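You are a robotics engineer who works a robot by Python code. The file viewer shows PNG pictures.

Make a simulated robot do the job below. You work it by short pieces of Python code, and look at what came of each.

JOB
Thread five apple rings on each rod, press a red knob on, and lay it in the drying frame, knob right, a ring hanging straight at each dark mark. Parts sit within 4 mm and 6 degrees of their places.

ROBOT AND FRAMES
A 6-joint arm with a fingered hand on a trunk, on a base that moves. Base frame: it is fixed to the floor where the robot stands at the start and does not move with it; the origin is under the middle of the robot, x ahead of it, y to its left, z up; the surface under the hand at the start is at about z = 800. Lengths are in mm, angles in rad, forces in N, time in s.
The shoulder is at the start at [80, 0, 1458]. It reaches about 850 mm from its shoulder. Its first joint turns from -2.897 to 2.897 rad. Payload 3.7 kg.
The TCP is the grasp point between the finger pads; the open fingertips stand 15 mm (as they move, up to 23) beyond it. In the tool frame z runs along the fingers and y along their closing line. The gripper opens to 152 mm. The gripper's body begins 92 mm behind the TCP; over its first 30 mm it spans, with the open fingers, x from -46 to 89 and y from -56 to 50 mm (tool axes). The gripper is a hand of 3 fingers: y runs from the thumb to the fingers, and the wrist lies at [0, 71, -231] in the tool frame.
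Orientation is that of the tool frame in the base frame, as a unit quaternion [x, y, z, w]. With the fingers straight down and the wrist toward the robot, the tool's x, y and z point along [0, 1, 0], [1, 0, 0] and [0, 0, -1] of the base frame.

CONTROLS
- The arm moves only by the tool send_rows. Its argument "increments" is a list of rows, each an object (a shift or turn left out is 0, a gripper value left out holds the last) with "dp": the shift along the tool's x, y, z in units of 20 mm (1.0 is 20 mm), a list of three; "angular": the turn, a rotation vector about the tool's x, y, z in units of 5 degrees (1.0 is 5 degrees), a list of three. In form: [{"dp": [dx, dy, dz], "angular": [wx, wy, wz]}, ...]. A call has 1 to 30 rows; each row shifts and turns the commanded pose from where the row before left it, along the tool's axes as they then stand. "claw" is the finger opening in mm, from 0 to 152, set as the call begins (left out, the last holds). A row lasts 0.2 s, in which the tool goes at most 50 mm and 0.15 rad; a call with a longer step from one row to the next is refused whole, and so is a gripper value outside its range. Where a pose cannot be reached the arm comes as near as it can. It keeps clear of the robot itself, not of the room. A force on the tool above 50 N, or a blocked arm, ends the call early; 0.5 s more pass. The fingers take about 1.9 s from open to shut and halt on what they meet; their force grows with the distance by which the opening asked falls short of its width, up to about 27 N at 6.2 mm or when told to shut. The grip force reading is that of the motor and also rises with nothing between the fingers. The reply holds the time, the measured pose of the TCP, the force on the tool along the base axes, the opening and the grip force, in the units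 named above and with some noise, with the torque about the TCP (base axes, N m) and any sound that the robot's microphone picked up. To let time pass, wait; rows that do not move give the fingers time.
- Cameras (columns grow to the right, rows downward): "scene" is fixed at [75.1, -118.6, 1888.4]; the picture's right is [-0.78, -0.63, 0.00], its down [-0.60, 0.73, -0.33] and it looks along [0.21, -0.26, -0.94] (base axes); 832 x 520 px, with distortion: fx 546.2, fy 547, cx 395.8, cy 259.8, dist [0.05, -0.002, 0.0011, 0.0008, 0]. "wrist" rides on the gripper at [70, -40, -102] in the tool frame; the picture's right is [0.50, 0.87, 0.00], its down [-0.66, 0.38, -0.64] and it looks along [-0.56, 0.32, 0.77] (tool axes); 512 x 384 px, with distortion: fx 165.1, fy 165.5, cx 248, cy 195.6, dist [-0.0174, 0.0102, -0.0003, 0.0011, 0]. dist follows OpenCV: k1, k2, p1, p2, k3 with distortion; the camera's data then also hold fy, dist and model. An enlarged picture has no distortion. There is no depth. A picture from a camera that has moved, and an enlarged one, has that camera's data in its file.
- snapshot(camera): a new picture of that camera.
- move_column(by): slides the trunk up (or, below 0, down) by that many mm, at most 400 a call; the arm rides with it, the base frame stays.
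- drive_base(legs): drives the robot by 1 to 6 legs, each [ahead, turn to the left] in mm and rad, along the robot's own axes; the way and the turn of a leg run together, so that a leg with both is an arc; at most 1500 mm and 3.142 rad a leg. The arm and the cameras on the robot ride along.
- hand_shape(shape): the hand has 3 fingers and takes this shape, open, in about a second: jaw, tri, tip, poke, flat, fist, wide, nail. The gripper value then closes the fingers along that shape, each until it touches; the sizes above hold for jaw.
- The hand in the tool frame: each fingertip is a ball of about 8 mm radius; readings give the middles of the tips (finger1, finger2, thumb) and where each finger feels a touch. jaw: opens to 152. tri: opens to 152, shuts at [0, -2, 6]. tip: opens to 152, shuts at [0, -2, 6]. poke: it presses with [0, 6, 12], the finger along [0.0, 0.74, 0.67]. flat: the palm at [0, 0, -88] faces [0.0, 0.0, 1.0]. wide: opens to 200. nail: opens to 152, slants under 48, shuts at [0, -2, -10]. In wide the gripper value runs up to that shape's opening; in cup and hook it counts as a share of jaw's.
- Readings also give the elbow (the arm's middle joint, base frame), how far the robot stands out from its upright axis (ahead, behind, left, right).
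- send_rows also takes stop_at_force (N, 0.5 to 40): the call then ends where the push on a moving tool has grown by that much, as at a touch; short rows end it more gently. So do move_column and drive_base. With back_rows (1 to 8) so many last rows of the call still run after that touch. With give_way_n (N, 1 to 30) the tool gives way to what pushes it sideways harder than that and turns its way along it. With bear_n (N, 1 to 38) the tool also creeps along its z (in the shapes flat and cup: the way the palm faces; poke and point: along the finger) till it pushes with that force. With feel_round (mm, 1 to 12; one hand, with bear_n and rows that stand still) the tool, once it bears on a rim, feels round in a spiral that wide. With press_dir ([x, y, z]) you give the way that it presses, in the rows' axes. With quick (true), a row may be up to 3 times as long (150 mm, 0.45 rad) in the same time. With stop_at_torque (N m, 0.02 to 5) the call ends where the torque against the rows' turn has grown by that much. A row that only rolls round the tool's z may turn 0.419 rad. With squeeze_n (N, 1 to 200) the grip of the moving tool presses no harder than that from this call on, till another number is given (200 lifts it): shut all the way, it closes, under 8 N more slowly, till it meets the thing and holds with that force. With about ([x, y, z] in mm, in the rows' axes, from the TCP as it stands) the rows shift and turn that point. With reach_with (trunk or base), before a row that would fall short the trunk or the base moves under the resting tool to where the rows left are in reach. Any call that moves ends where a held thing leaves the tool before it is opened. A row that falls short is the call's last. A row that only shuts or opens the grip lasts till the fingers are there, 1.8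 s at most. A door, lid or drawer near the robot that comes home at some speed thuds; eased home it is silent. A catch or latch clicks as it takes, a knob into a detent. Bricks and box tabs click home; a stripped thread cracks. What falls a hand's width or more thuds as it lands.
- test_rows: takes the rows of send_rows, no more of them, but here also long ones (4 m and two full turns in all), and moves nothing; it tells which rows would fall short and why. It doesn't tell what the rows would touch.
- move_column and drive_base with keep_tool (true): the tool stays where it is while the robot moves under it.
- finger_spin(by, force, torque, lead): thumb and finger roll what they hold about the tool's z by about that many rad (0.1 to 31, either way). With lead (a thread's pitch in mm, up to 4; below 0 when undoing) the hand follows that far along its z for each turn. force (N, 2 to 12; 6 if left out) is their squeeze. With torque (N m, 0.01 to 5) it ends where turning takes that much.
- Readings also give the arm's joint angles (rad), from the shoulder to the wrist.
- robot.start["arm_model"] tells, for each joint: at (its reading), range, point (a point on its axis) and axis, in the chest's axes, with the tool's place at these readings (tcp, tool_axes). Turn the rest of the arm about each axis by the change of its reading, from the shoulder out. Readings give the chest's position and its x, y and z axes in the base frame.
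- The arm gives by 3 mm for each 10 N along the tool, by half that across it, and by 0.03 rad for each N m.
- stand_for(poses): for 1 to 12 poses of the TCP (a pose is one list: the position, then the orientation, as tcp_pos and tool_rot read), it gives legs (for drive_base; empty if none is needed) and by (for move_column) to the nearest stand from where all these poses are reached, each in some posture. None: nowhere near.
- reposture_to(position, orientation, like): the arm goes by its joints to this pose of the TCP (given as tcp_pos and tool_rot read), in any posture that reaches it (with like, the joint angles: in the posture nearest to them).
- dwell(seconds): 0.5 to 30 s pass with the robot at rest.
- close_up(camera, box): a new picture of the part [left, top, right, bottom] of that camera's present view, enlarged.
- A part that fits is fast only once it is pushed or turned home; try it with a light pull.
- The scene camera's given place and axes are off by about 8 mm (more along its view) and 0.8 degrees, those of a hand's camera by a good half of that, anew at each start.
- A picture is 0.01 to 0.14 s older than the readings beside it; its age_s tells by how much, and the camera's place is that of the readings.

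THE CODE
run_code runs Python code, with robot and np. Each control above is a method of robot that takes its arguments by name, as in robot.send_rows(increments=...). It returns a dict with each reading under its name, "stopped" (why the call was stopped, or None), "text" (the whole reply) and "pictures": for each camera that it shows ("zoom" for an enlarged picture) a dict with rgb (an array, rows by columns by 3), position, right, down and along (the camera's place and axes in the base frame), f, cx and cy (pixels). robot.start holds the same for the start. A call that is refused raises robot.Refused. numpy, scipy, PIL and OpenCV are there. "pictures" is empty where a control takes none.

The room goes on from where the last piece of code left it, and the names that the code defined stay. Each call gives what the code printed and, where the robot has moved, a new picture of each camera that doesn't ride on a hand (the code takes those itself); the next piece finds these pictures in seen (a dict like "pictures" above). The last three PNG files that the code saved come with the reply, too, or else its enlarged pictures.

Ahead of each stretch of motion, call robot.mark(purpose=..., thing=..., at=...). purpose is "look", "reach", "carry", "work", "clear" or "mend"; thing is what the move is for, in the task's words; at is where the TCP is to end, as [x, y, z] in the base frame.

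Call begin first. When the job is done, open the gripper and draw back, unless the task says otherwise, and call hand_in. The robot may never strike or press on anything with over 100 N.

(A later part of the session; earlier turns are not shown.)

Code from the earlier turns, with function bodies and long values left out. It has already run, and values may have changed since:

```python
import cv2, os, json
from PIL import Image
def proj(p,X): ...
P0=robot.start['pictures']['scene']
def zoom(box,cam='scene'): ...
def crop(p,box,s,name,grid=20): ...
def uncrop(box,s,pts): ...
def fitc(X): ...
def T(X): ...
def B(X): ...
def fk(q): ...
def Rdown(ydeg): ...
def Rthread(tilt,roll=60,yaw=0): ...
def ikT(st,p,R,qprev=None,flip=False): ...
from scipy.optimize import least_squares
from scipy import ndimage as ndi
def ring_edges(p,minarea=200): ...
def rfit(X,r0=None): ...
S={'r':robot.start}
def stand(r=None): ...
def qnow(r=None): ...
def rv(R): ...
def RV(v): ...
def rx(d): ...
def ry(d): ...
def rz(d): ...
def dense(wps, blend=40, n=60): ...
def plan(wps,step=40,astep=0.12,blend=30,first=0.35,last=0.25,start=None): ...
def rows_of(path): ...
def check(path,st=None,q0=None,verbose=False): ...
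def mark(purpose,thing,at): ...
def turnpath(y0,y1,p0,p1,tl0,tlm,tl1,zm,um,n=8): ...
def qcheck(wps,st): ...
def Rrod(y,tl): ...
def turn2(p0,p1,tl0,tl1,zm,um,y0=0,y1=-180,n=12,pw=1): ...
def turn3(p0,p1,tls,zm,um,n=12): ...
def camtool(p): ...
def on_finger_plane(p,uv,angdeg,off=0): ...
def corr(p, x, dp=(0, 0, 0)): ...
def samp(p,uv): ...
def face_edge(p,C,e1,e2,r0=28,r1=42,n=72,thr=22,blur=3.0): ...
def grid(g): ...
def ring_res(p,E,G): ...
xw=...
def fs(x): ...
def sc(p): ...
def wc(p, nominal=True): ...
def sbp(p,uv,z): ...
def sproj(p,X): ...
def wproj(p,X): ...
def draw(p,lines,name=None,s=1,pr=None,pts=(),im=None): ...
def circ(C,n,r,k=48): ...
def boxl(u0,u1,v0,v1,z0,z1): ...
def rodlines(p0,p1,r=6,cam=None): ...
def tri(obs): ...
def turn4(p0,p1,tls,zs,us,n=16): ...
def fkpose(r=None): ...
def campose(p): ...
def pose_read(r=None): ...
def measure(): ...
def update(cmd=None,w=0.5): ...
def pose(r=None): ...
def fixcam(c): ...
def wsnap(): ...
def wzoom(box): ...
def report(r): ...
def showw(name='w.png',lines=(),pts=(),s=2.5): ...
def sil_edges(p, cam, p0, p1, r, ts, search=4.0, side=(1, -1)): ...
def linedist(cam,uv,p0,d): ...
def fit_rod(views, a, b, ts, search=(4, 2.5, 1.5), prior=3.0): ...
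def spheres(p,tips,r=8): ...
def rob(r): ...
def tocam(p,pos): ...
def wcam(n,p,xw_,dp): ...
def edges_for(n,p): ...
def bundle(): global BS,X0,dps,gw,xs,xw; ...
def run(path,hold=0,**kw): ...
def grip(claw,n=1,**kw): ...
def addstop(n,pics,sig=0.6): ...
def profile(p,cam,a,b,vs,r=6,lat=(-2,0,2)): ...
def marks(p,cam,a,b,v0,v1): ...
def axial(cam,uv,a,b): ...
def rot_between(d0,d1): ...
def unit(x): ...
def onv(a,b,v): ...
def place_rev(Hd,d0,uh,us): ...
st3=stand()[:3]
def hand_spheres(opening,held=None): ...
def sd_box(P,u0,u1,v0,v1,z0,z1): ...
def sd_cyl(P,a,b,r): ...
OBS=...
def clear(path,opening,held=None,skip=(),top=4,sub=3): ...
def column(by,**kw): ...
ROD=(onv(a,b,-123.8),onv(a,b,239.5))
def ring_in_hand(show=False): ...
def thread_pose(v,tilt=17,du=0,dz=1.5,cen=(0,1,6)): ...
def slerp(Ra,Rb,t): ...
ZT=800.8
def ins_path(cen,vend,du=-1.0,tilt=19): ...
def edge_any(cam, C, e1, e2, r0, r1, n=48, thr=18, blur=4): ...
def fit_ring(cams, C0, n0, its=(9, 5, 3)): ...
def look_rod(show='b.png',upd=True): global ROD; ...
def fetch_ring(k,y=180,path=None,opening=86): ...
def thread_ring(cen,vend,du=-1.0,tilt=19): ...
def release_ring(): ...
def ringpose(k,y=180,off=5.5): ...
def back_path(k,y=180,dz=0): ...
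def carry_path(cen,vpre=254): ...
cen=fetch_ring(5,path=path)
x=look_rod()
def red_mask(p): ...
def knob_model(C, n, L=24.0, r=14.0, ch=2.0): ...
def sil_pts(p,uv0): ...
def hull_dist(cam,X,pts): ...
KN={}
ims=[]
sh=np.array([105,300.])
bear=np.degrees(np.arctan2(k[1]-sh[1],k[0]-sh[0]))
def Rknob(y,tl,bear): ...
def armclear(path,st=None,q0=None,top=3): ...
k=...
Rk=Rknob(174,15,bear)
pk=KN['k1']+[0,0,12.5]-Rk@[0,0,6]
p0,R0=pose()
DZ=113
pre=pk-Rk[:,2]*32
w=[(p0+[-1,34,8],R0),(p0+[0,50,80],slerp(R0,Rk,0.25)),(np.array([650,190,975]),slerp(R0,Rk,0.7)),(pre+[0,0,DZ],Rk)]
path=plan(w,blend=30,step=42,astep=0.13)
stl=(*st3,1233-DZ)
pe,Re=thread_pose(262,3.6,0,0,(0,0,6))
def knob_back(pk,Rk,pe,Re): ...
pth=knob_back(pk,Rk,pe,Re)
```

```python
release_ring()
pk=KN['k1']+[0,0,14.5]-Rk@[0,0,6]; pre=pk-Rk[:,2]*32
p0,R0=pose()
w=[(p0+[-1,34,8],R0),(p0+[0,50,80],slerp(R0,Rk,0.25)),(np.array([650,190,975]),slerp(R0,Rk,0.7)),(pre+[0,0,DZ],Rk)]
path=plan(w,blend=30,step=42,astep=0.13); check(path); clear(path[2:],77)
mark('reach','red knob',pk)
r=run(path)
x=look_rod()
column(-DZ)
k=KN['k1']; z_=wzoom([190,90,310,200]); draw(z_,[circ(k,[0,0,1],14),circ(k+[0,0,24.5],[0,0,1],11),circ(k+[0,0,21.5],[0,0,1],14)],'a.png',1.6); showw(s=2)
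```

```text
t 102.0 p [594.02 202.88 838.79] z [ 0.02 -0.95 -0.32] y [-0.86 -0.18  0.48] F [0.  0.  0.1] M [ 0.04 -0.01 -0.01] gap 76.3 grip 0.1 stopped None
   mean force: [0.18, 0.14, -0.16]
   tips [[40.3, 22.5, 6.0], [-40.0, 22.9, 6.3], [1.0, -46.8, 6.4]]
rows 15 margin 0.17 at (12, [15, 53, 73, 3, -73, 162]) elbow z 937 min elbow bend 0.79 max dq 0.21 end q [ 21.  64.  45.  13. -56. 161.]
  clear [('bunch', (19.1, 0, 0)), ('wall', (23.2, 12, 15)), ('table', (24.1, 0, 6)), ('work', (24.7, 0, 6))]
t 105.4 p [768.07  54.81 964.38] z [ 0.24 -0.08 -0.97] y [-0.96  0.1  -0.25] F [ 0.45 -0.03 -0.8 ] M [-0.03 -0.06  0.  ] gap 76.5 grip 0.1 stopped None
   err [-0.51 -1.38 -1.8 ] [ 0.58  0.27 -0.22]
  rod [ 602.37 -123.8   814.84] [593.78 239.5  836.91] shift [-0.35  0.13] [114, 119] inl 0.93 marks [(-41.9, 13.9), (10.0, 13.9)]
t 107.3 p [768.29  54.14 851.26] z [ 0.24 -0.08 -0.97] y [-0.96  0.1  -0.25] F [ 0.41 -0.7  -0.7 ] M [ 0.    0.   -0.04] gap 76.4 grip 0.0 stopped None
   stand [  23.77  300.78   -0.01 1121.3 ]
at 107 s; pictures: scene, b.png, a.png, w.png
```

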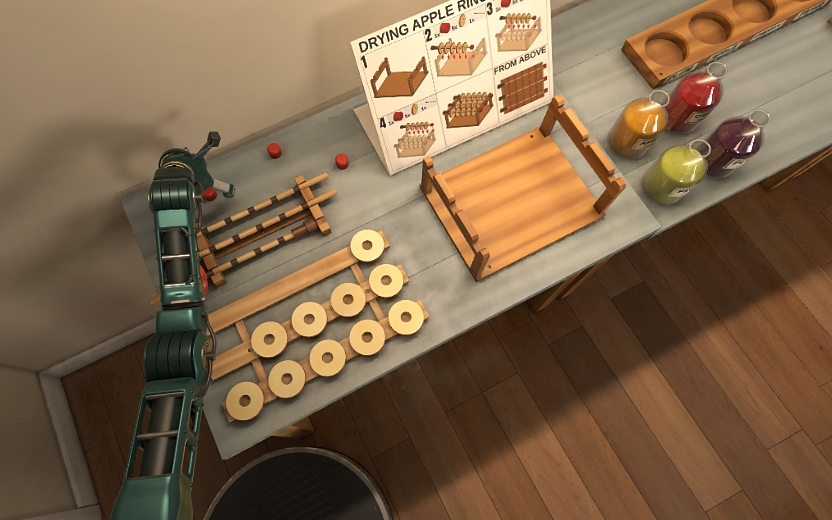

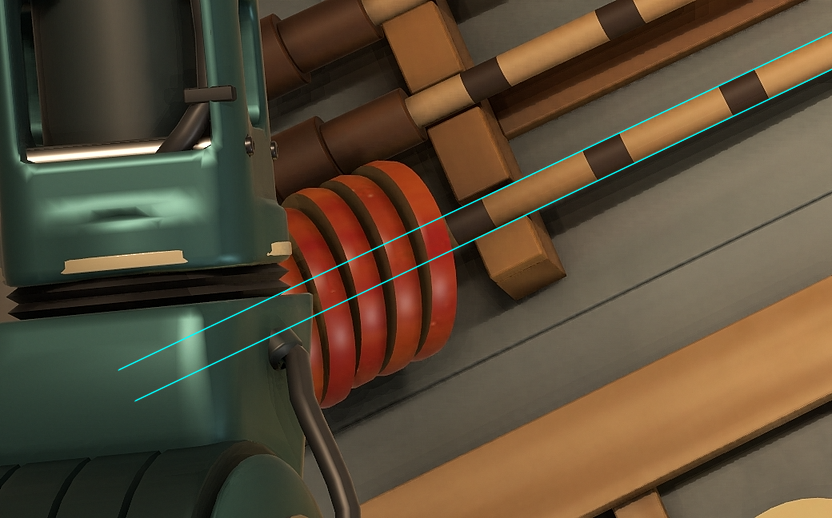

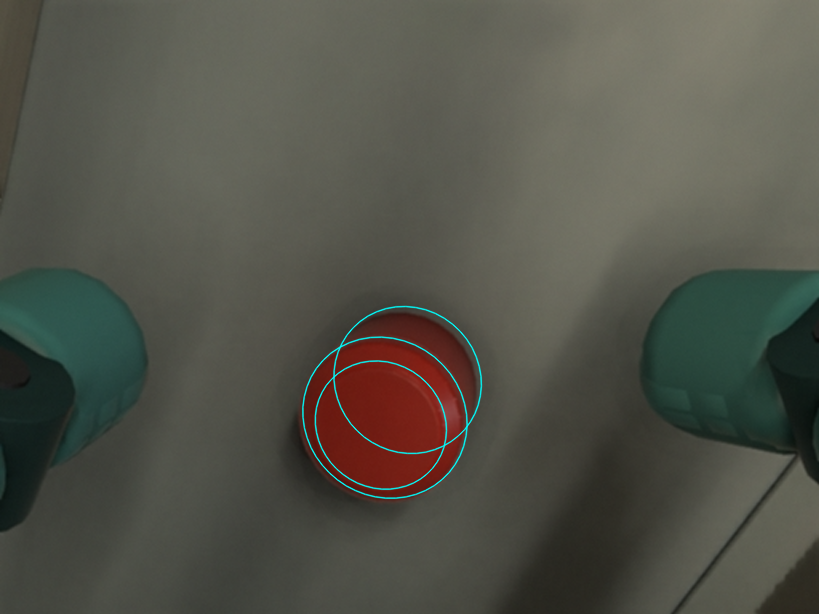

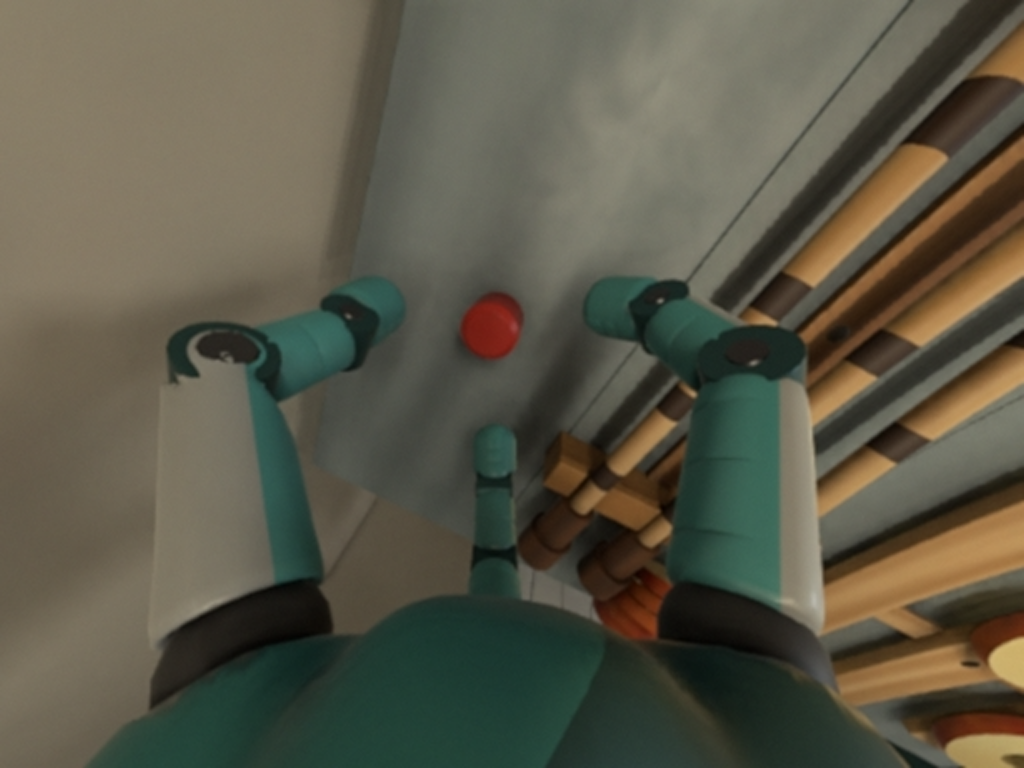

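```python
def knob_model(C,n,L=24.3,r=14.0,ch=3.0):
    n=unit(n); return np.vstack([circ(C,n,r),circ(C+n*(L-ch),n,r),circ(C+n*L,n,r-ch)])
def knob_from_wrist(k):
    c=wproj(S['w'],[k+[0,0,12]])[0]; z_=wzoom([c[0]-55,c[1]-41,c[0]+55,c[1]+41]); cam=wc(z_)
    pts=sil_pts(z_,proj(cam,B([k+[0,0,12]]))[0])
    s=least_squares(lambda x:hull_dist(cam,knob_model(np.array([x[0],x[1],ZT]),[0,0,1]),pts)+x[2],[k[0],k[1],0.5],loss='cauchy'); print('  knob',s.x,np.median(np.abs(s.fun)))
    return np.array([s.x[0],s.x[1],ZT])
k=knob_from_wrist(KN['k1'])
pk=k+[0,0,14.5]-Rk@[0,0,6]
path=plan([(pk-Rk[:,2]*14,Rk),(pk,Rk)],step=5,blend=6,first=0.8,last=0.6)
r=run(path,claw=42,stop_at_force=4)
if not r['stopped']: r=grip(16,squeeze_n=10)
showw(s=2)
```

```text
knob [777.67  53.1    1.77] 0.4666476595237845
t 109.0 p [775.65  53.87 821.35] z [ 0.24 -0.08 -0.97] y [-0.96  0.1  -0.25] F [0.96 0.3  1.6 ] M [ 0.05  0.02 -0.05] gap 41.1 grip 0.1 stopped None
   touch: [-, [-22.4, 17.8, 16.0], -]
   err [-1.62  0.65  0.74] [ 0.41  0.01 -0.08]
t 109.9 p [775.41  53.92 820.61] z [ 0.24 -0.08 -0.97] y [-0.96  0.1  -0.25] F [ 0.09  0.04 -0.5 ] M [-0.01 -0.    0.  ] gap 26.2 grip 10.1 stopped None
   mean force: [0.09, 0.56, 0.95] | touch: [[12.9, 8.0, 5.8], [-12.8, 5.6, 5.2], [0.1, -14.3, 5.4]]
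   tips [[17.2, 9.7, 4.0], [-17.3, 10.2, 5.4], [0.1, -20.3, 5.1]]
at 110 s; pictures: scene, w.png
```

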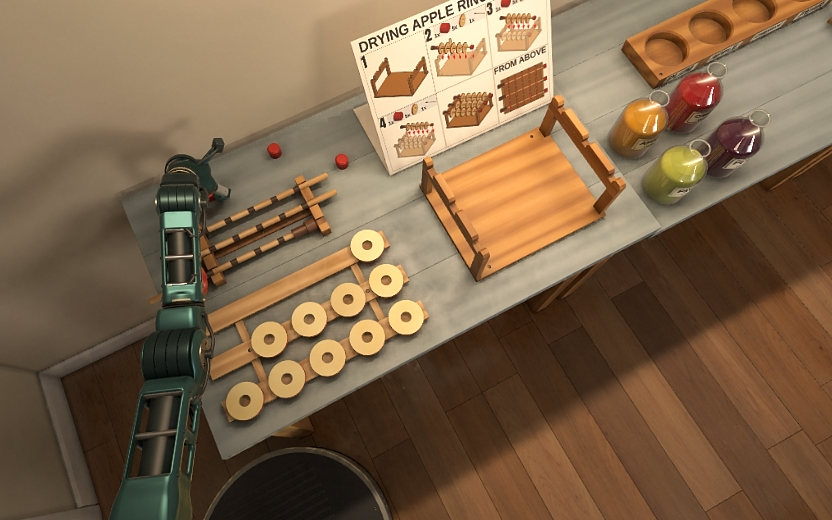

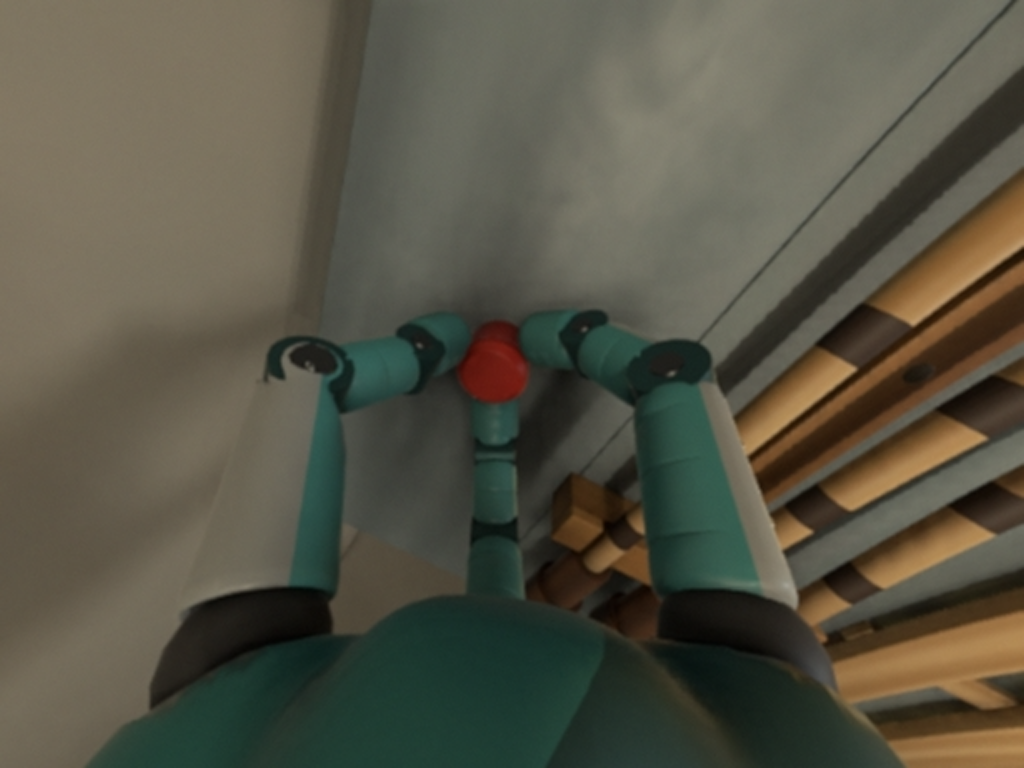

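```python
def knob_in_hand(extra=(),name='a.png',x0=None):
    z_=wzoom([212,148,284,212]); t,R=z_['pose']; cams=[wc(z_)]+[sc(e) for e in extra]
    x=np.array([0,0,8.,0,0]) if x0 is None else np.array(x0)
    def geom(x):
        n=R@RV([x[3],x[4],0])[:,2]; return t+R@x[:3]+12.15*n,-n
    P=[]
    for c in cams:
        pts=sil_pts(c,proj(c,B([t+R@[0,0,6]]))[0])
        g=c['rgb'].astype(float)+1; teal=(g[...,1]>1.25*g[...,0])&(g[...,2]>1.1*g[...,0]); teal=cv2.dilate(teal.astype(np.uint8),np.ones((13,13),np.uint8))
        P.append(pts[teal[pts[:,1].astype(int),pts[:,0].astype(int)]==0])
    def f(y):
        M=knob_model(*geom(y)); return np.concatenate([(hull_dist(c,M,p_)+(1.7 if i==0 else 1.0))/(1.0 if i==0 else 0.5) for i,(c,p_) in enumerate(zip(cams,P))]+[y[:2]/1.0,[(y[2]-8)/4],y[3:]/0.15])
    s=least_squares(f,x,loss='cauchy',x_scale=[1,1,1,.05,.05]); x=s.x
    print('  knob in hand: centre',x[:3],'tilt',np.degrees(x[3:]),[len(p_) for p_ in P],'inl',np.mean(np.abs(s.fun)<1.2).round(2))
    C,n=geom(x); L=[circ(C,n,14),circ(C+21.3*n,n,14),circ(C+24.3*n,n,11),circ(C+17.5*n,n,14)]
    ims=[draw(z_,L,s=1.6)]
    for e in extra:
        u0=(proj(sc(e),B(C+12*n))[0]*4).astype(int); im=draw(e,L,s=4); ims.append(im[u0[1]-307:u0[1]+307,u0[0]-350:u0[0]+350])
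    Image.fromarray(np.hstack([i[:614] for i in ims])).save(name); return x
xk=knob_in_hand()
OBS.pop('k1')
pe,Re=thread_pose(268,3.5,0,0,(0,0,6))
p0,R0=pose(); path=knob_back(p0,R0,pe,Re); check(path); clear(path[1:],26,'knob'); armclear(path)
```

```text
knob in hand: centre [-0.42  1.68  6.76] tilt [-11.22  -1.59] [359] inl 0.69
rows 16 margin 0.18 at (3, [16, 59, 60, 2, -67, 162]) elbow z 847 min elbow bend 0.59 max dq 0.19 end q [-26.  31.  75. -66. -85. 138.]
  clear [('table', (9.1, 0, 22)), ('work', (9.6, 14, 22)), ('h3', (12.2, 4, 6)), ('rod3', (20.2, 4, 6))]
  arm [('table', (78, 6, 2)), ('slat1', (82, 5, 2)), ('ring0', (85, 4, 2))]
at 110 s; pictures: a.png
```

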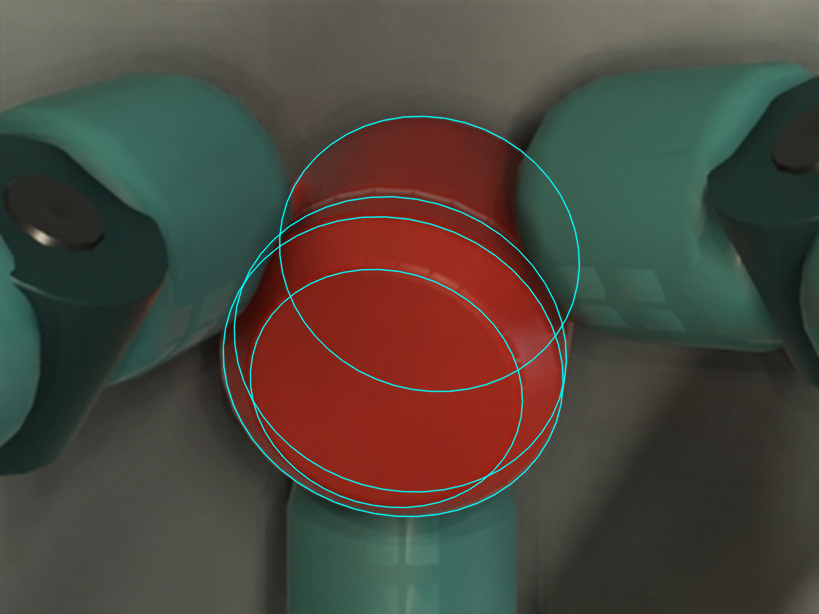

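```python
def knob_pose(xk,s,off=(0,0)):
    # s: distance of the knob's mouth in front of the rod's tip (below 0: on the rod)
    a_,b_=ROD; d=unit(b_-a_); n=RV([xk[3],xk[4],0])[:,2]; m=xk[:3]+12.15*n
    Re=Rthread(3.5,60,np.degrees(np.arctan2(-d[0],d[1]))); R=rot_between(Re@n,-d)@Re
    return b_+d*s+[off[0],0,off[1]]-R@m,R
pe,Re=knob_pose(xk,9)
p0,R0=pose(); path=knob_back(p0,R0,pe,Re); check(path); clear(path[1:],26,'knob'); armclear(path)
mark('carry','red knob',pe)
r=run(path); print(r['fingertips'])
Zk=zoom([80,258,220,346]); xk=knob_in_hand([Zk],x0=xk); x=look_rod(); showw(s=2)
```

```text
rows 16 margin 0.18 at (2, [20, 63, 50, 10, -59, 161]) elbow z 822 min elbow bend 0.59 max dq 0.21 end q [-25.  24.  92. -57. -80. 128.]
  clear [('work', (3.3, 14, 22)), ('table', (8.9, 0, 22)), ('h3', (11.9, 4, 6)), ('rod3', (19.9, 4, 6))]
  arm [('table', (66, 6, 2)), ('slat1', (72, 5, 2)), ('ring0', (74, 5, 2))]
t 113.6 p [593.15 267.57 838.01] z [ 0.21 -0.97 -0.13] y [-0.84 -0.24  0.48] F [ 0.45 -0.03 -0.7 ] M [ 0.01  0.02 -0.03] gap 25.9 grip 10.5 stopped None
   touch: [[10.7, 7.7, 5.5], [-12.5, 6.1, 6.1], [0.3, -15.0, 5.1]]
   err [-1.06  0.02 -1.84] [-0.41 -0.01  0.01]
[[17.2, 9.7, 4.0], [-17.3, 10.2, 5.4], [0.1, -19.6, 5.6]]
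  knob in hand: centre [-0.84  0.92  7.37] tilt [-11.86  -4.47] [613, 138] inl 0.36
  rod [ 602.32 -123.8   814.84] [593.87 239.5  836.91] shift [-0.05  0.09] [148, 116] inl 0.97 marks [(-41.9, 13.9), (10.0, 13.9)]
at 114 s; pictures: scene, a.png, b.png, w.png
```

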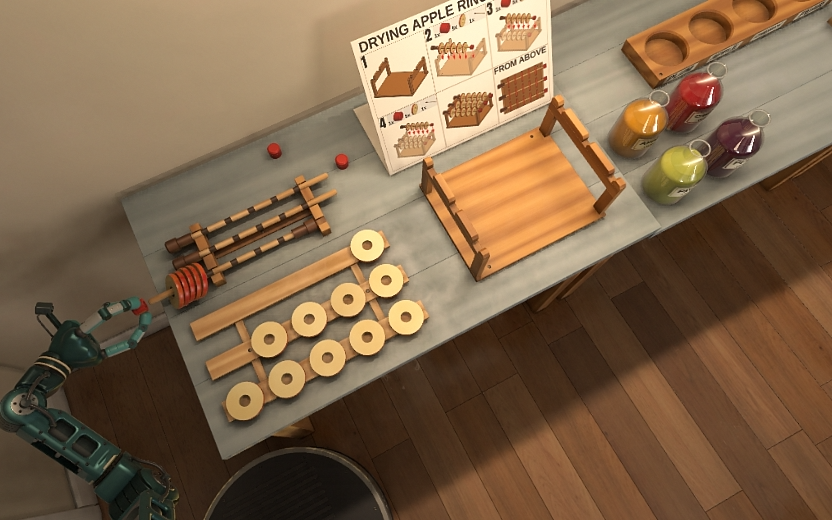

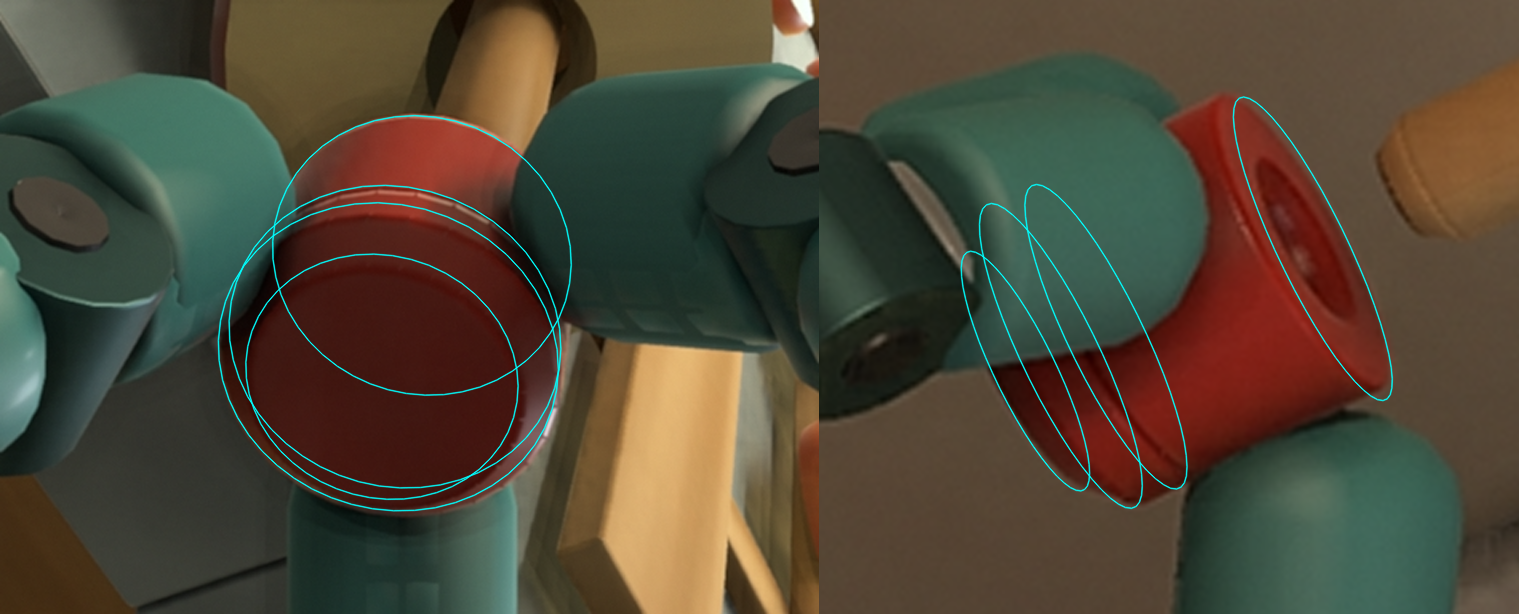

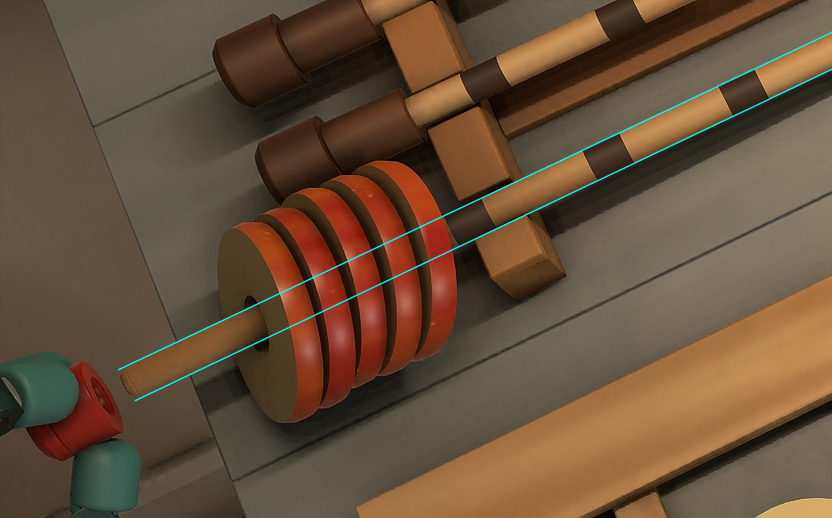

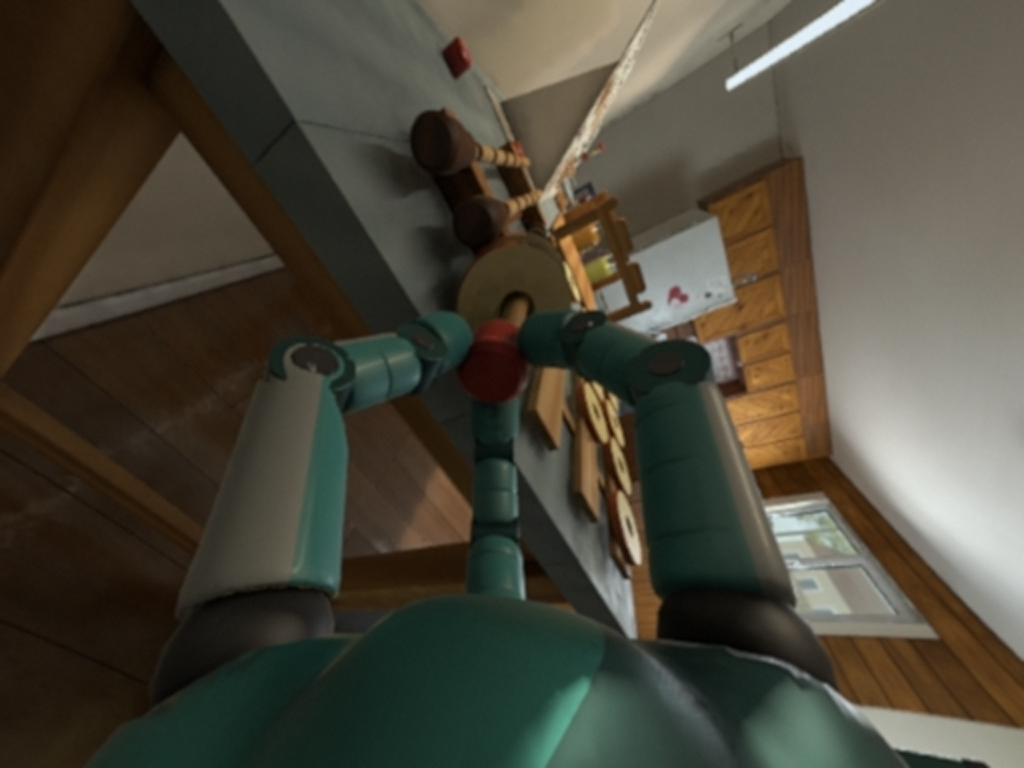

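```python
def refine_hand_on_rod(vs=(200,238)):
    z_=wzoom([215,120,295,190]); cam=wc(z_); a_,b_=ROD; d=unit(b_-a_)
    ts=np.arange(vs[0],vs[1],0.7)-a_[1]; o=T(cam['position']); w=unit((o-a_)-((o-a_)@d)*d); n=np.cross(d,w); x=0
    for s_ in (4,2):
        E=sil_edges(z_,cam,a_+n*x,b_+n*x,6,ts,s_)
        c=samp(z_,E); ok=~((c[:,1]>1.05*c[:,0])|(c[:,0]>1.9*c[:,1])); E=E[ok]
        s=least_squares(lambda y:(linedist(cam,E,a_+n*y[0],d)-6)/0.2,[x],loss='cauchy'); x=s.x[0]
    print('  rod seen off by',x,'along',n,len(E),np.mean(np.abs(s.fun)<1.5).round(2))
    return -x*n,draw(z_,rodlines(a_+n*x,b_+n*x,6,cam),s=1.6)
dh,im=refine_hand_on_rod()
def grad_edges(cam,C,n,r,search,angs=None,k=60):
    n=unit(n); e1=unit(np.cross(n,[0.3,0.1,0.9])); e2=np.cross(n,e1); out=[]
    for a_ in np.arange(k)*2*np.pi/k:
        d=np.cos(a_)*e1+np.sin(a_)*e2; P=proj(cam,B(np.array([C+d*r,C+(d+0.01*np.cross(n,d))*r]))); tn=unit(P[1]-P[0]); nn=np.array([-tn[1],tn[0]])
        if angs is not None and not angs(d): continue
        t=np.arange(-search,search+.01,0.25); uv=P[0]+np.outer(t,nn); c=samp(cam,uv)
        if ((c[:,1]>1.15*c[:,0])&(c[:,2]>1.05*c[:,0])).any() or not (c[:,0]>1.8*c[:,1]).any(): continue
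        g=np.linalg.norm(ndi.gaussian_filter1d(c,3,axis=0,order=1,mode='nearest'),axis=1); i=np.argmax(g)
        if 2<i<len(g)-3 and g[i]>0.4: out.append(uv[i])
    return np.array(out).reshape(-1,2)
zs=crop(Zk,[290,215,470,360],6,'b.png',10)
Image.fromarray(im).save('a.png'); print(dh)
```

```text
rod seen off by -1.3383221453105547 along [ 0.7   0.06 -0.72] 82 0.46
[ 0.93  0.08 -0.96]
at 114 s; pictures: b.png, a.png
```

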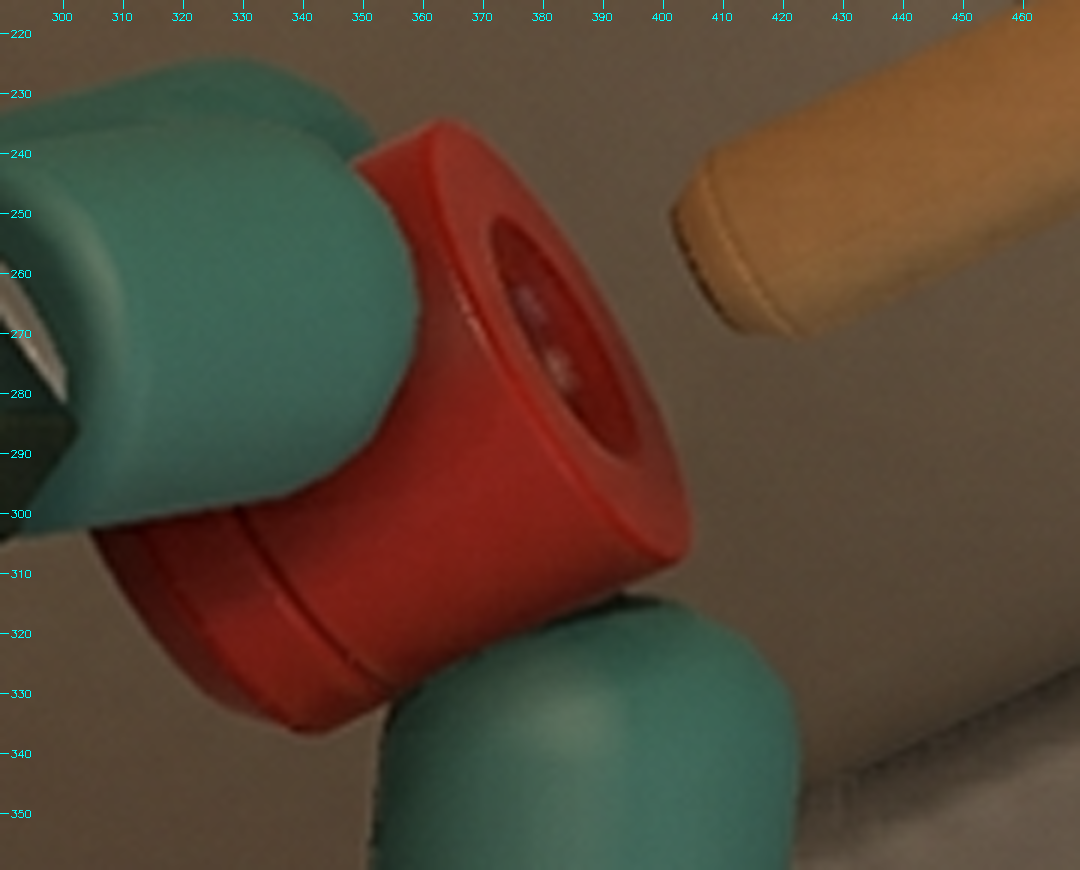

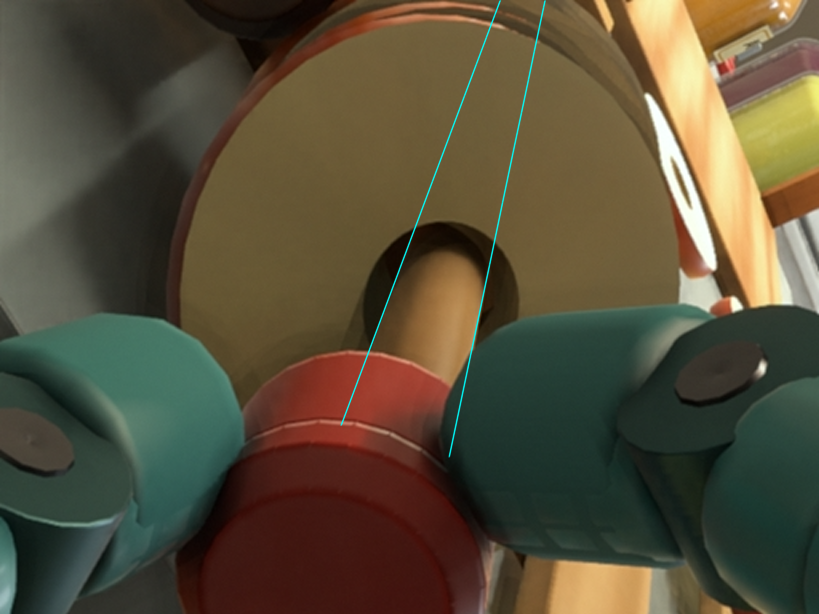

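```python
def circ_res(cam,uv,C,n,r):
    P=proj(cam,B(circ(C,n,r,240))); A_=P[:-1]; D=P[1:]-A_; out=[]
    for q_ in uv:
        t=np.clip(((q_-A_)*D).sum(1)/(D*D).sum(1),0,1); e=q_-A_-D*t[:,None]; i=np.argmin((e*e).sum(1)); out.append((e[i,0]*D[i,1]-e[i,1]*D[i,0])/np.linalg.norm(D[i]))
    return np.array(out)
zw=wzoom([215,120,295,190]); t_,R_=pose()
U6=lambda p:uncrop([290,215],6,p); U16=lambda p:uncrop([0,0],1.6,p)
sH=U6([(497,217),(490,245),(510,320),(545,385),(590,435),(630,457),(639,435),(618,360),(575,285),(530,232)])
sM=U6([(447,119),(432,150),(440,230),(475,325),(530,420),(600,505),(668,556),(692,520),(680,440),(630,315),(560,215),(490,142)])
sS=U6([(340,728),(430,677),(520,633),(600,598),(355,162),(420,130)]); sE=U6([(240,512),(290,595),(350,660),(390,688)])
wM=U16([(246,412),(290,372),(350,351),(410,359),(448,383)]); wE=U16([(246,442),(290,424),(340,422),(400,438),(445,466)])
wI=U16([(205,570),(235,522),(280,497),(330,492),(390,513),(435,560),(450,605)]); wO=U16([(235,470),(300,445),(380,453),(440,488)])
wR=U16([(383,315),(403,267),(484,290),(478,325)])
def f(x):
    dt=x[5:8]; n=R_@RV([x[3],x[4],0])[:,2]; M=t_+dt+R_@x[:3]+12.15*n; cs=sc(Zk); cw=corr(zw,xw,B(dt)); seam,rh=x[8:10]
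    return np.concatenate([circ_res(cs,sH,M,n,rh)/0.4,circ_res(cs,sM,M-0.2*n,n,13.8)/0.5,(linedist(cs,sS,M,n)-13.95)/0.15,circ_res(cs,sE,M-seam*n,n,13.9)/0.5,
      circ_res(cw,wM,M,n,13.95)/1,circ_res(cw,wE,M-seam*n,n,13.9)/1,circ_res(cw,wI,M-24.2*n,n,11)/1.5,circ_res(cw,wO,M-21.2*n,n,14)/1.5,(linedist(cw,wR,ROD[0],unit(ROD[1]-ROD[0]))-6)/0.3,dt/1.2,(x[:2]-[0,0.3])/0.7])
s=least_squares(f,[-0.4,1.7,6.8,-0.2,-0.03,0,0,0,17,7.5],loss='soft_l1',x_scale=[1,1,1,.05,.05,1,1,1,1,1]); x=s.x
print(x[:3],np.degrees(x[3:5]),'hand',x[5:8],x[8:],np.abs(s.fun).mean(),np.sqrt(np.diag(np.linalg.inv(s.jac.T@s.jac))))
xk=x[:5].copy(); S['est']=(t_+x[5:8],R_); n=R_@RV([x[3],x[4],0])[:,2]; M=pose()[0]+R_@x[:3]+12.15*n
print('mouth',M,'rod there',onv(*ROD,M[1]),'axis',n,'rod',-unit(ROD[1]-ROD[0]))
```

```text
[-0.34  1.49  6.5 ] [-12.49  -0.15] hand [ 0.98 -0.52 -1.1 ] [15.93  7.66] 0.8017674165217898 [0.39 0.25 0.8  0.   0.   0.25 0.85 0.33 0.11 0.09]
mouth [594.25 248.23 836.26] rod there [593.67 248.23 837.44] axis [ 0.02 -1.   -0.02] rod [ 0.02 -1.   -0.06]
at 114 s; pictures: 211_zoom.png
```

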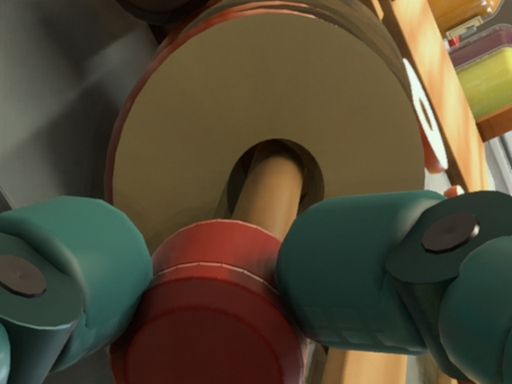

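```python
path=plan([knob_pose(xk,3),knob_pose(xk,-18)],step=2.5,blend=3,first=0.8,last=0.6); check(path); clear(path,26,skip=('work',))
mark('work','red knob',path[-1][0])
r=run(path,stop_at_force=7); print(r['fingertips'])
def knob_depth():
    p,R=pose(); n=RV([xk[3],xk[4],0])[:,2]; M=p+R@(xk[:3]+12.15*n); print('  mouth by hand pose',M,'s',M[1]-ROD[1][1])
knob_depth()
Zk=zoom([90,255,230,343]); crop(Zk,[230,170,520,380],4,'a.png',10); x=look_rod(upd=False); showw(s=2)
```

```text
rows 12 margin 0.61 at (3, [-24, 23, 94, -54, -80, 127]) elbow z 818 min elbow bend 1.59 max dq 0.02 end q [-21.  22.  96. -53. -78. 125.]
  clear [('bunch', (11.5, 11, 0)), ('table', (15.6, 11, 6)), ('slat2', (56.8, 11, 7)), ('h2', (60.7, 11, 12))]
t 116.5 p [593.22 241.14 836.92] z [ 0.21 -0.96 -0.16] y [-0.84 -0.27  0.47] F [-0.63  2.23 -1.  ] M [-0.04 -0.02 -0.06] gap 26.0 grip 10.0 stopped None
   touch: [[10.9, 7.5, 6.0], [-13.0, 6.4, 6.7], [-0.4, -13.6, 5.2]] | heard: snap
   err [-2.38  2.38 -0.85] [-0.18 -0.06  0.16]
[[17.2, 9.7, 4.0], [-17.1, 9.4, 5.9], [0.5, -20.4, 5.0]]
  mouth by hand pose [593.51 222.37 835.58] s -17.133473266716663
  rod [ 605.4  -123.8   814.84] [592.57 239.5  836.91] shift [ 3.08 -1.31] [143, 116] inl 0.94 marks [(-41.9, 13.9), (10.1, 13.9)]
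at 116 s; pictures: scene, a.png, b.png, w.png
```

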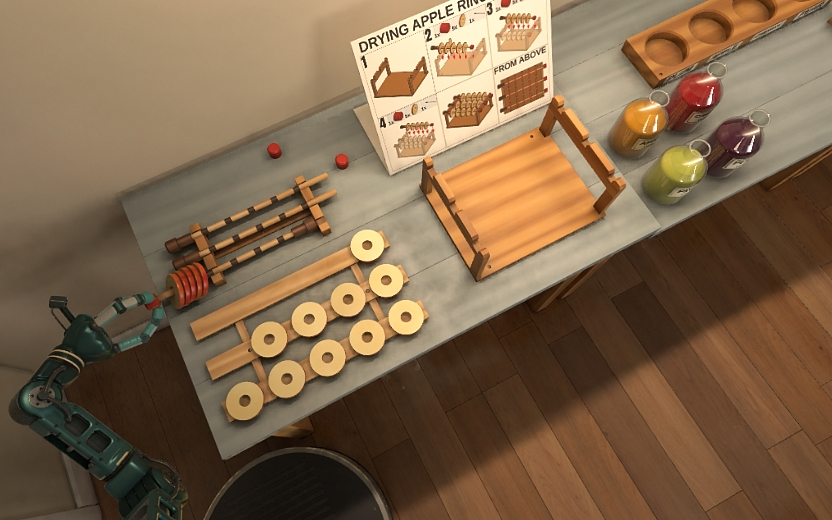

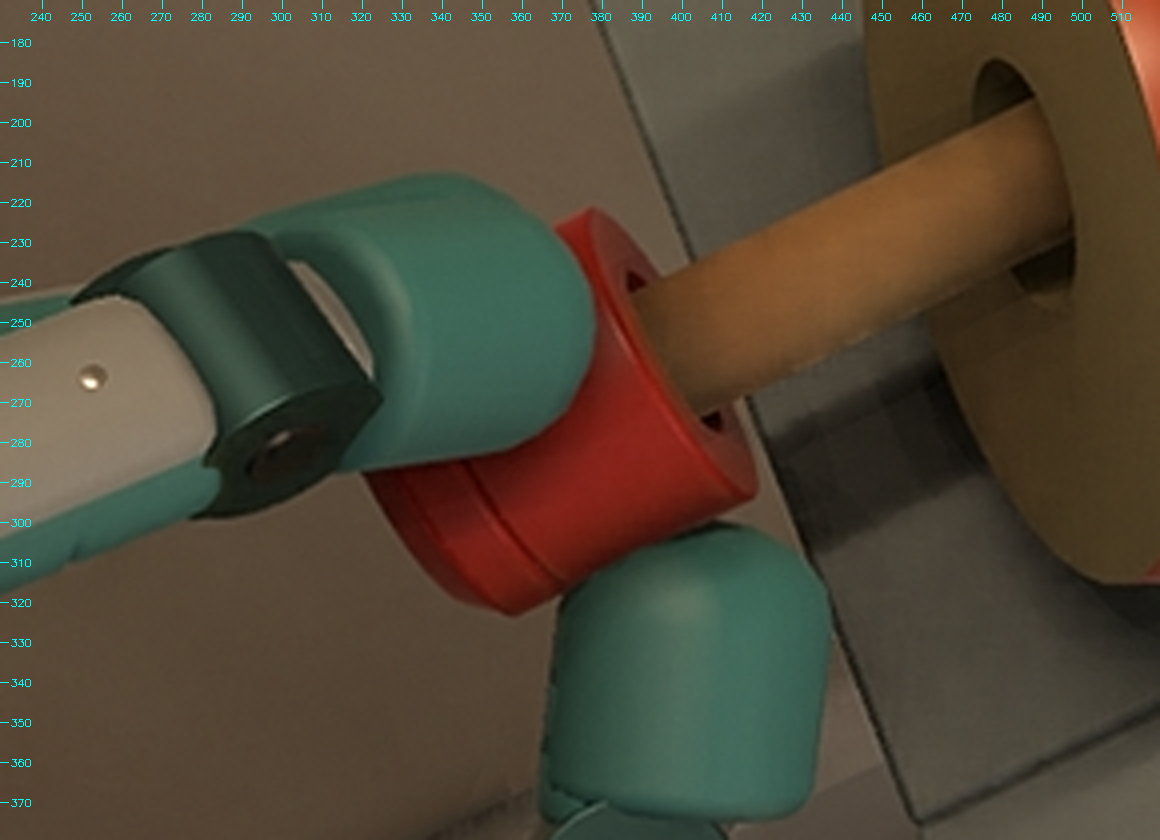

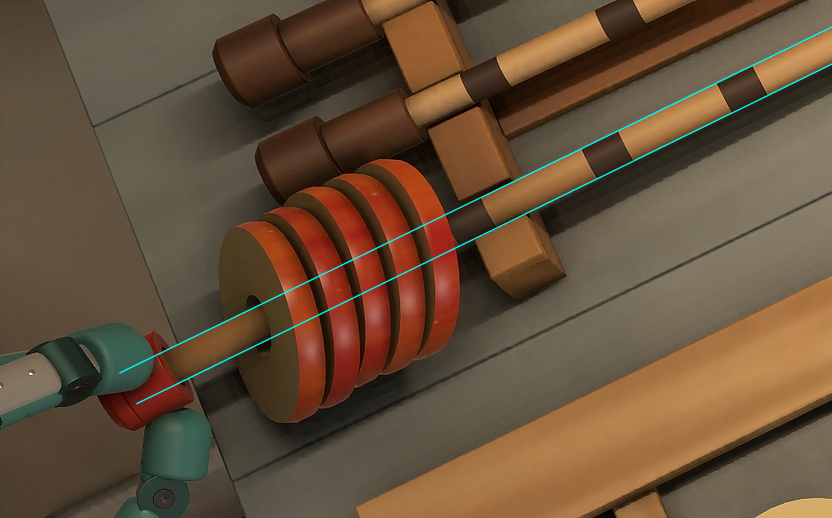

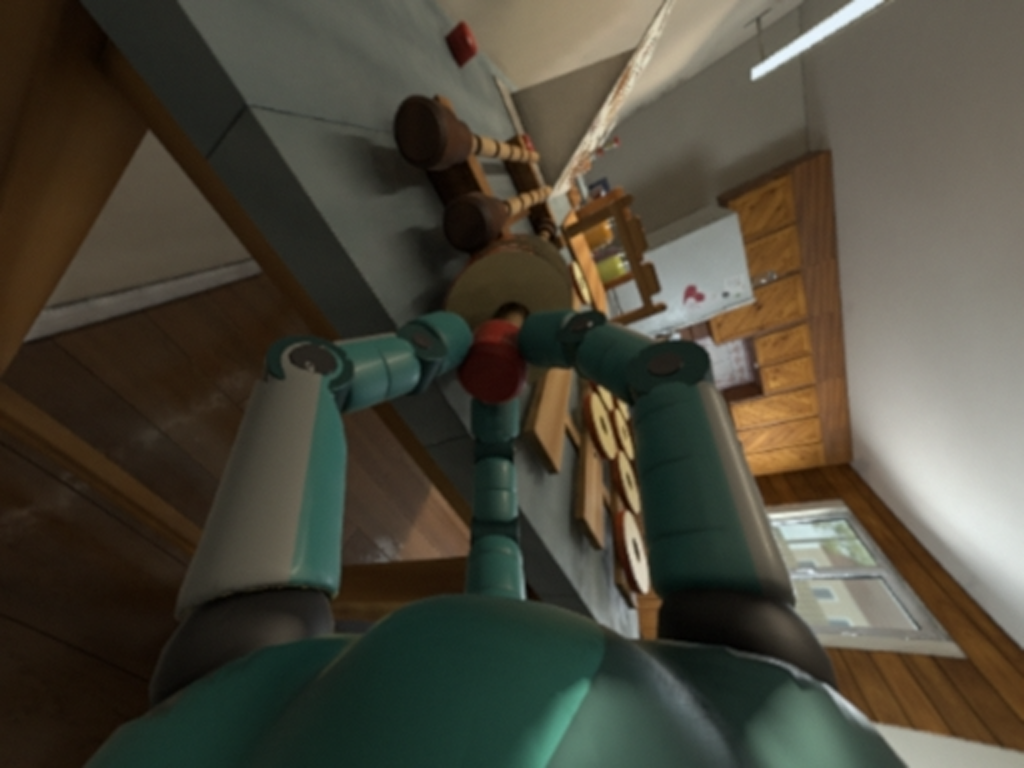

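```python
look_rod(show=None)
print(axial(sc(Zk),uncrop([230,170],4,[[592,208],[755,495],[515,615]]),*ROD))
z_=wzoom([280,270,512,384]); im=np.clip(z_['rgb'].astype(float)*1.8,0,255).astype(np.uint8)
Image.fromarray(im).resize((1024,768)).save('a.png')
print(S['r']['stands out'],S['r']['elbow'],stand())
im=np.clip(P0['rgb'][330:520,150:560].astype(float)*1.8,0,255).astype(np.uint8); Image.fromarray(im).resize((1230,570),Image.LANCZOS).save('b.png')
```

```text
rod [ 605.38 -123.8   814.84] [592.58 239.5  836.91] shift [ 3.06 -1.29] [140, 116] inl 0.94 marks [(-41.9, 13.9), (10.1, 13.9)]
[[223.37  13.75]
 [223.07  13.79]
 [244.2   13.97]]
[636.0, 268.0, 304.0, 304.0] [374.3, 229.4, 815.8] (np.float64(24.146730671179817), np.float64(301.15906992467205), np.float64(-0.013874878242891764), np.float64(1121.1999999999998))
at 116 s; pictures: a.png, b.png
```

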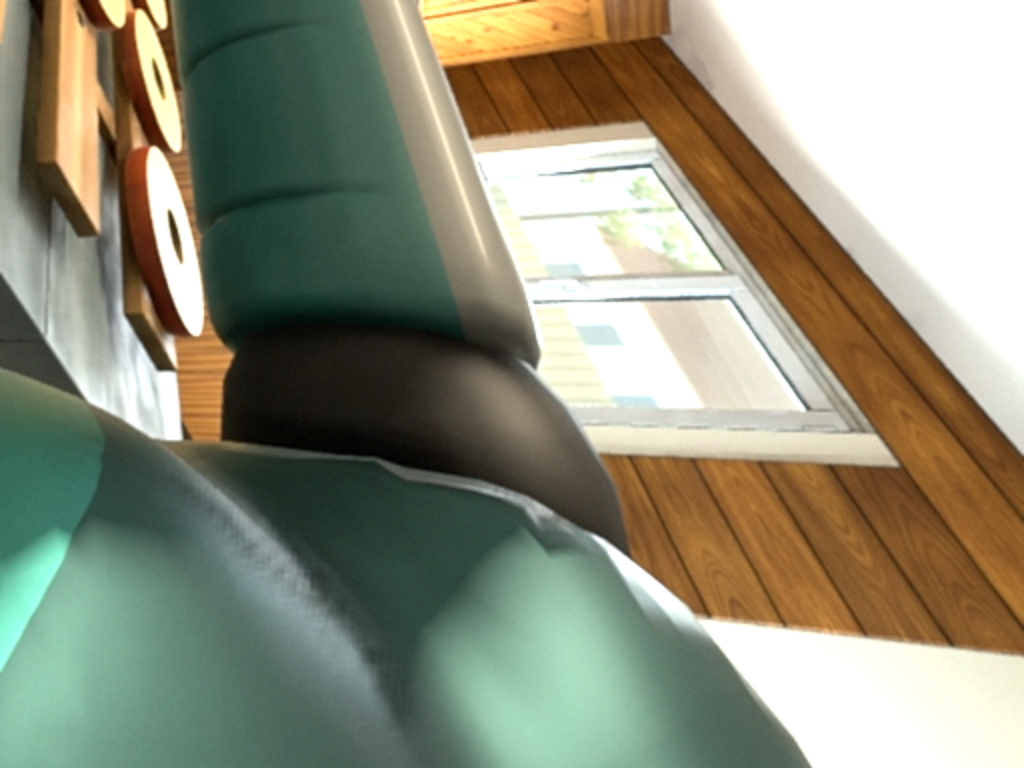

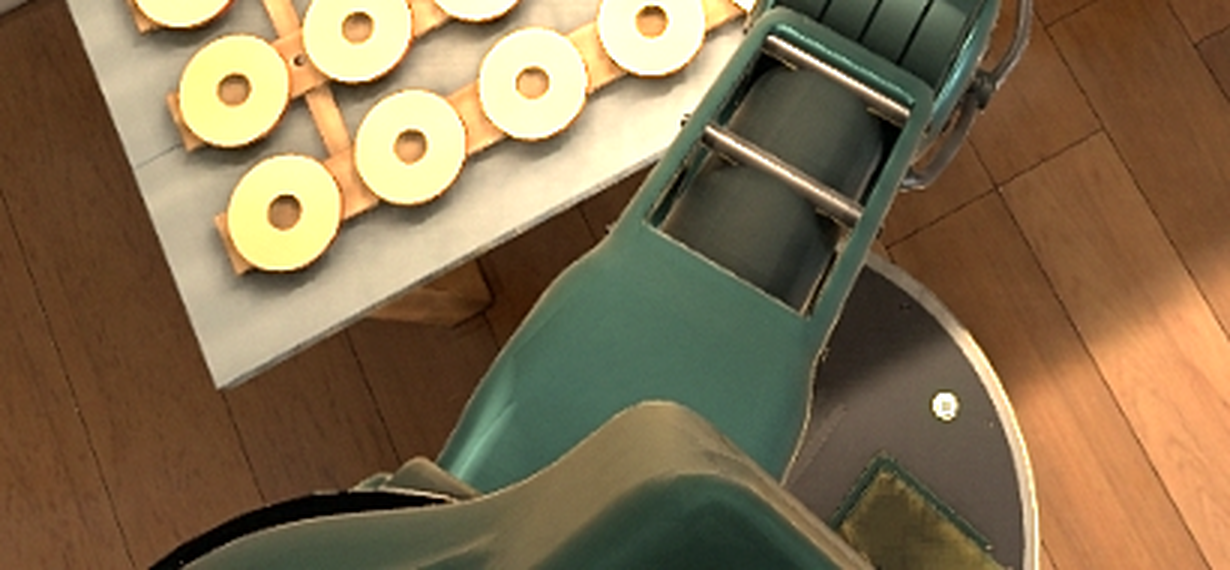

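```python
def about(p,R,piv,axis,deg,shift=(0,0,0)):
    Q=RV(unit(axis)*np.radians(deg)); return piv+Q@(p-piv)+np.array(shift,float),Q@R
def straighten_up(deg=2.8):
    p0,R0=pose(); d=unit(ROD[1]-ROD[0]); ax=np.cross(d,[0,0,1]); piv=ROD[0]+d*3-[0,0,14]; dh=unit(d*[1,1,0])
    S['press']=(p0,R0,dh)
    path=plan([about(p0,R0,piv,ax,deg,dh*3)],step=3.5,first=0.6,last=0.5)
    mark('work','apple rings',path[-1][0]); return run(path,stop_at_force=6)
r=straighten_up()
Zk=zoom([115,245,255,333]); Image.fromarray(Zk['rgb']).save('a.png'); showw(s=2)
```

```text
t 118.4 p [592.91 241.82 854.38] z [ 0.21 -0.95 -0.21] y [-0.84 -0.29  0.46] F [-0.62  0.17 -0.9 ] M [-0.01  0.01 -0.05] gap 25.2 grip 10.5 stopped None
   touch: [[11.4, 8.2, 5.1], [-13.7, 6.3, 5.7], [-0.6, -13.9, 4.9]]
   err [-0.82 -0.37 -0.53] [-0.03  0.03 -0.09]
at 118 s; pictures: scene, a.png, w.png
```

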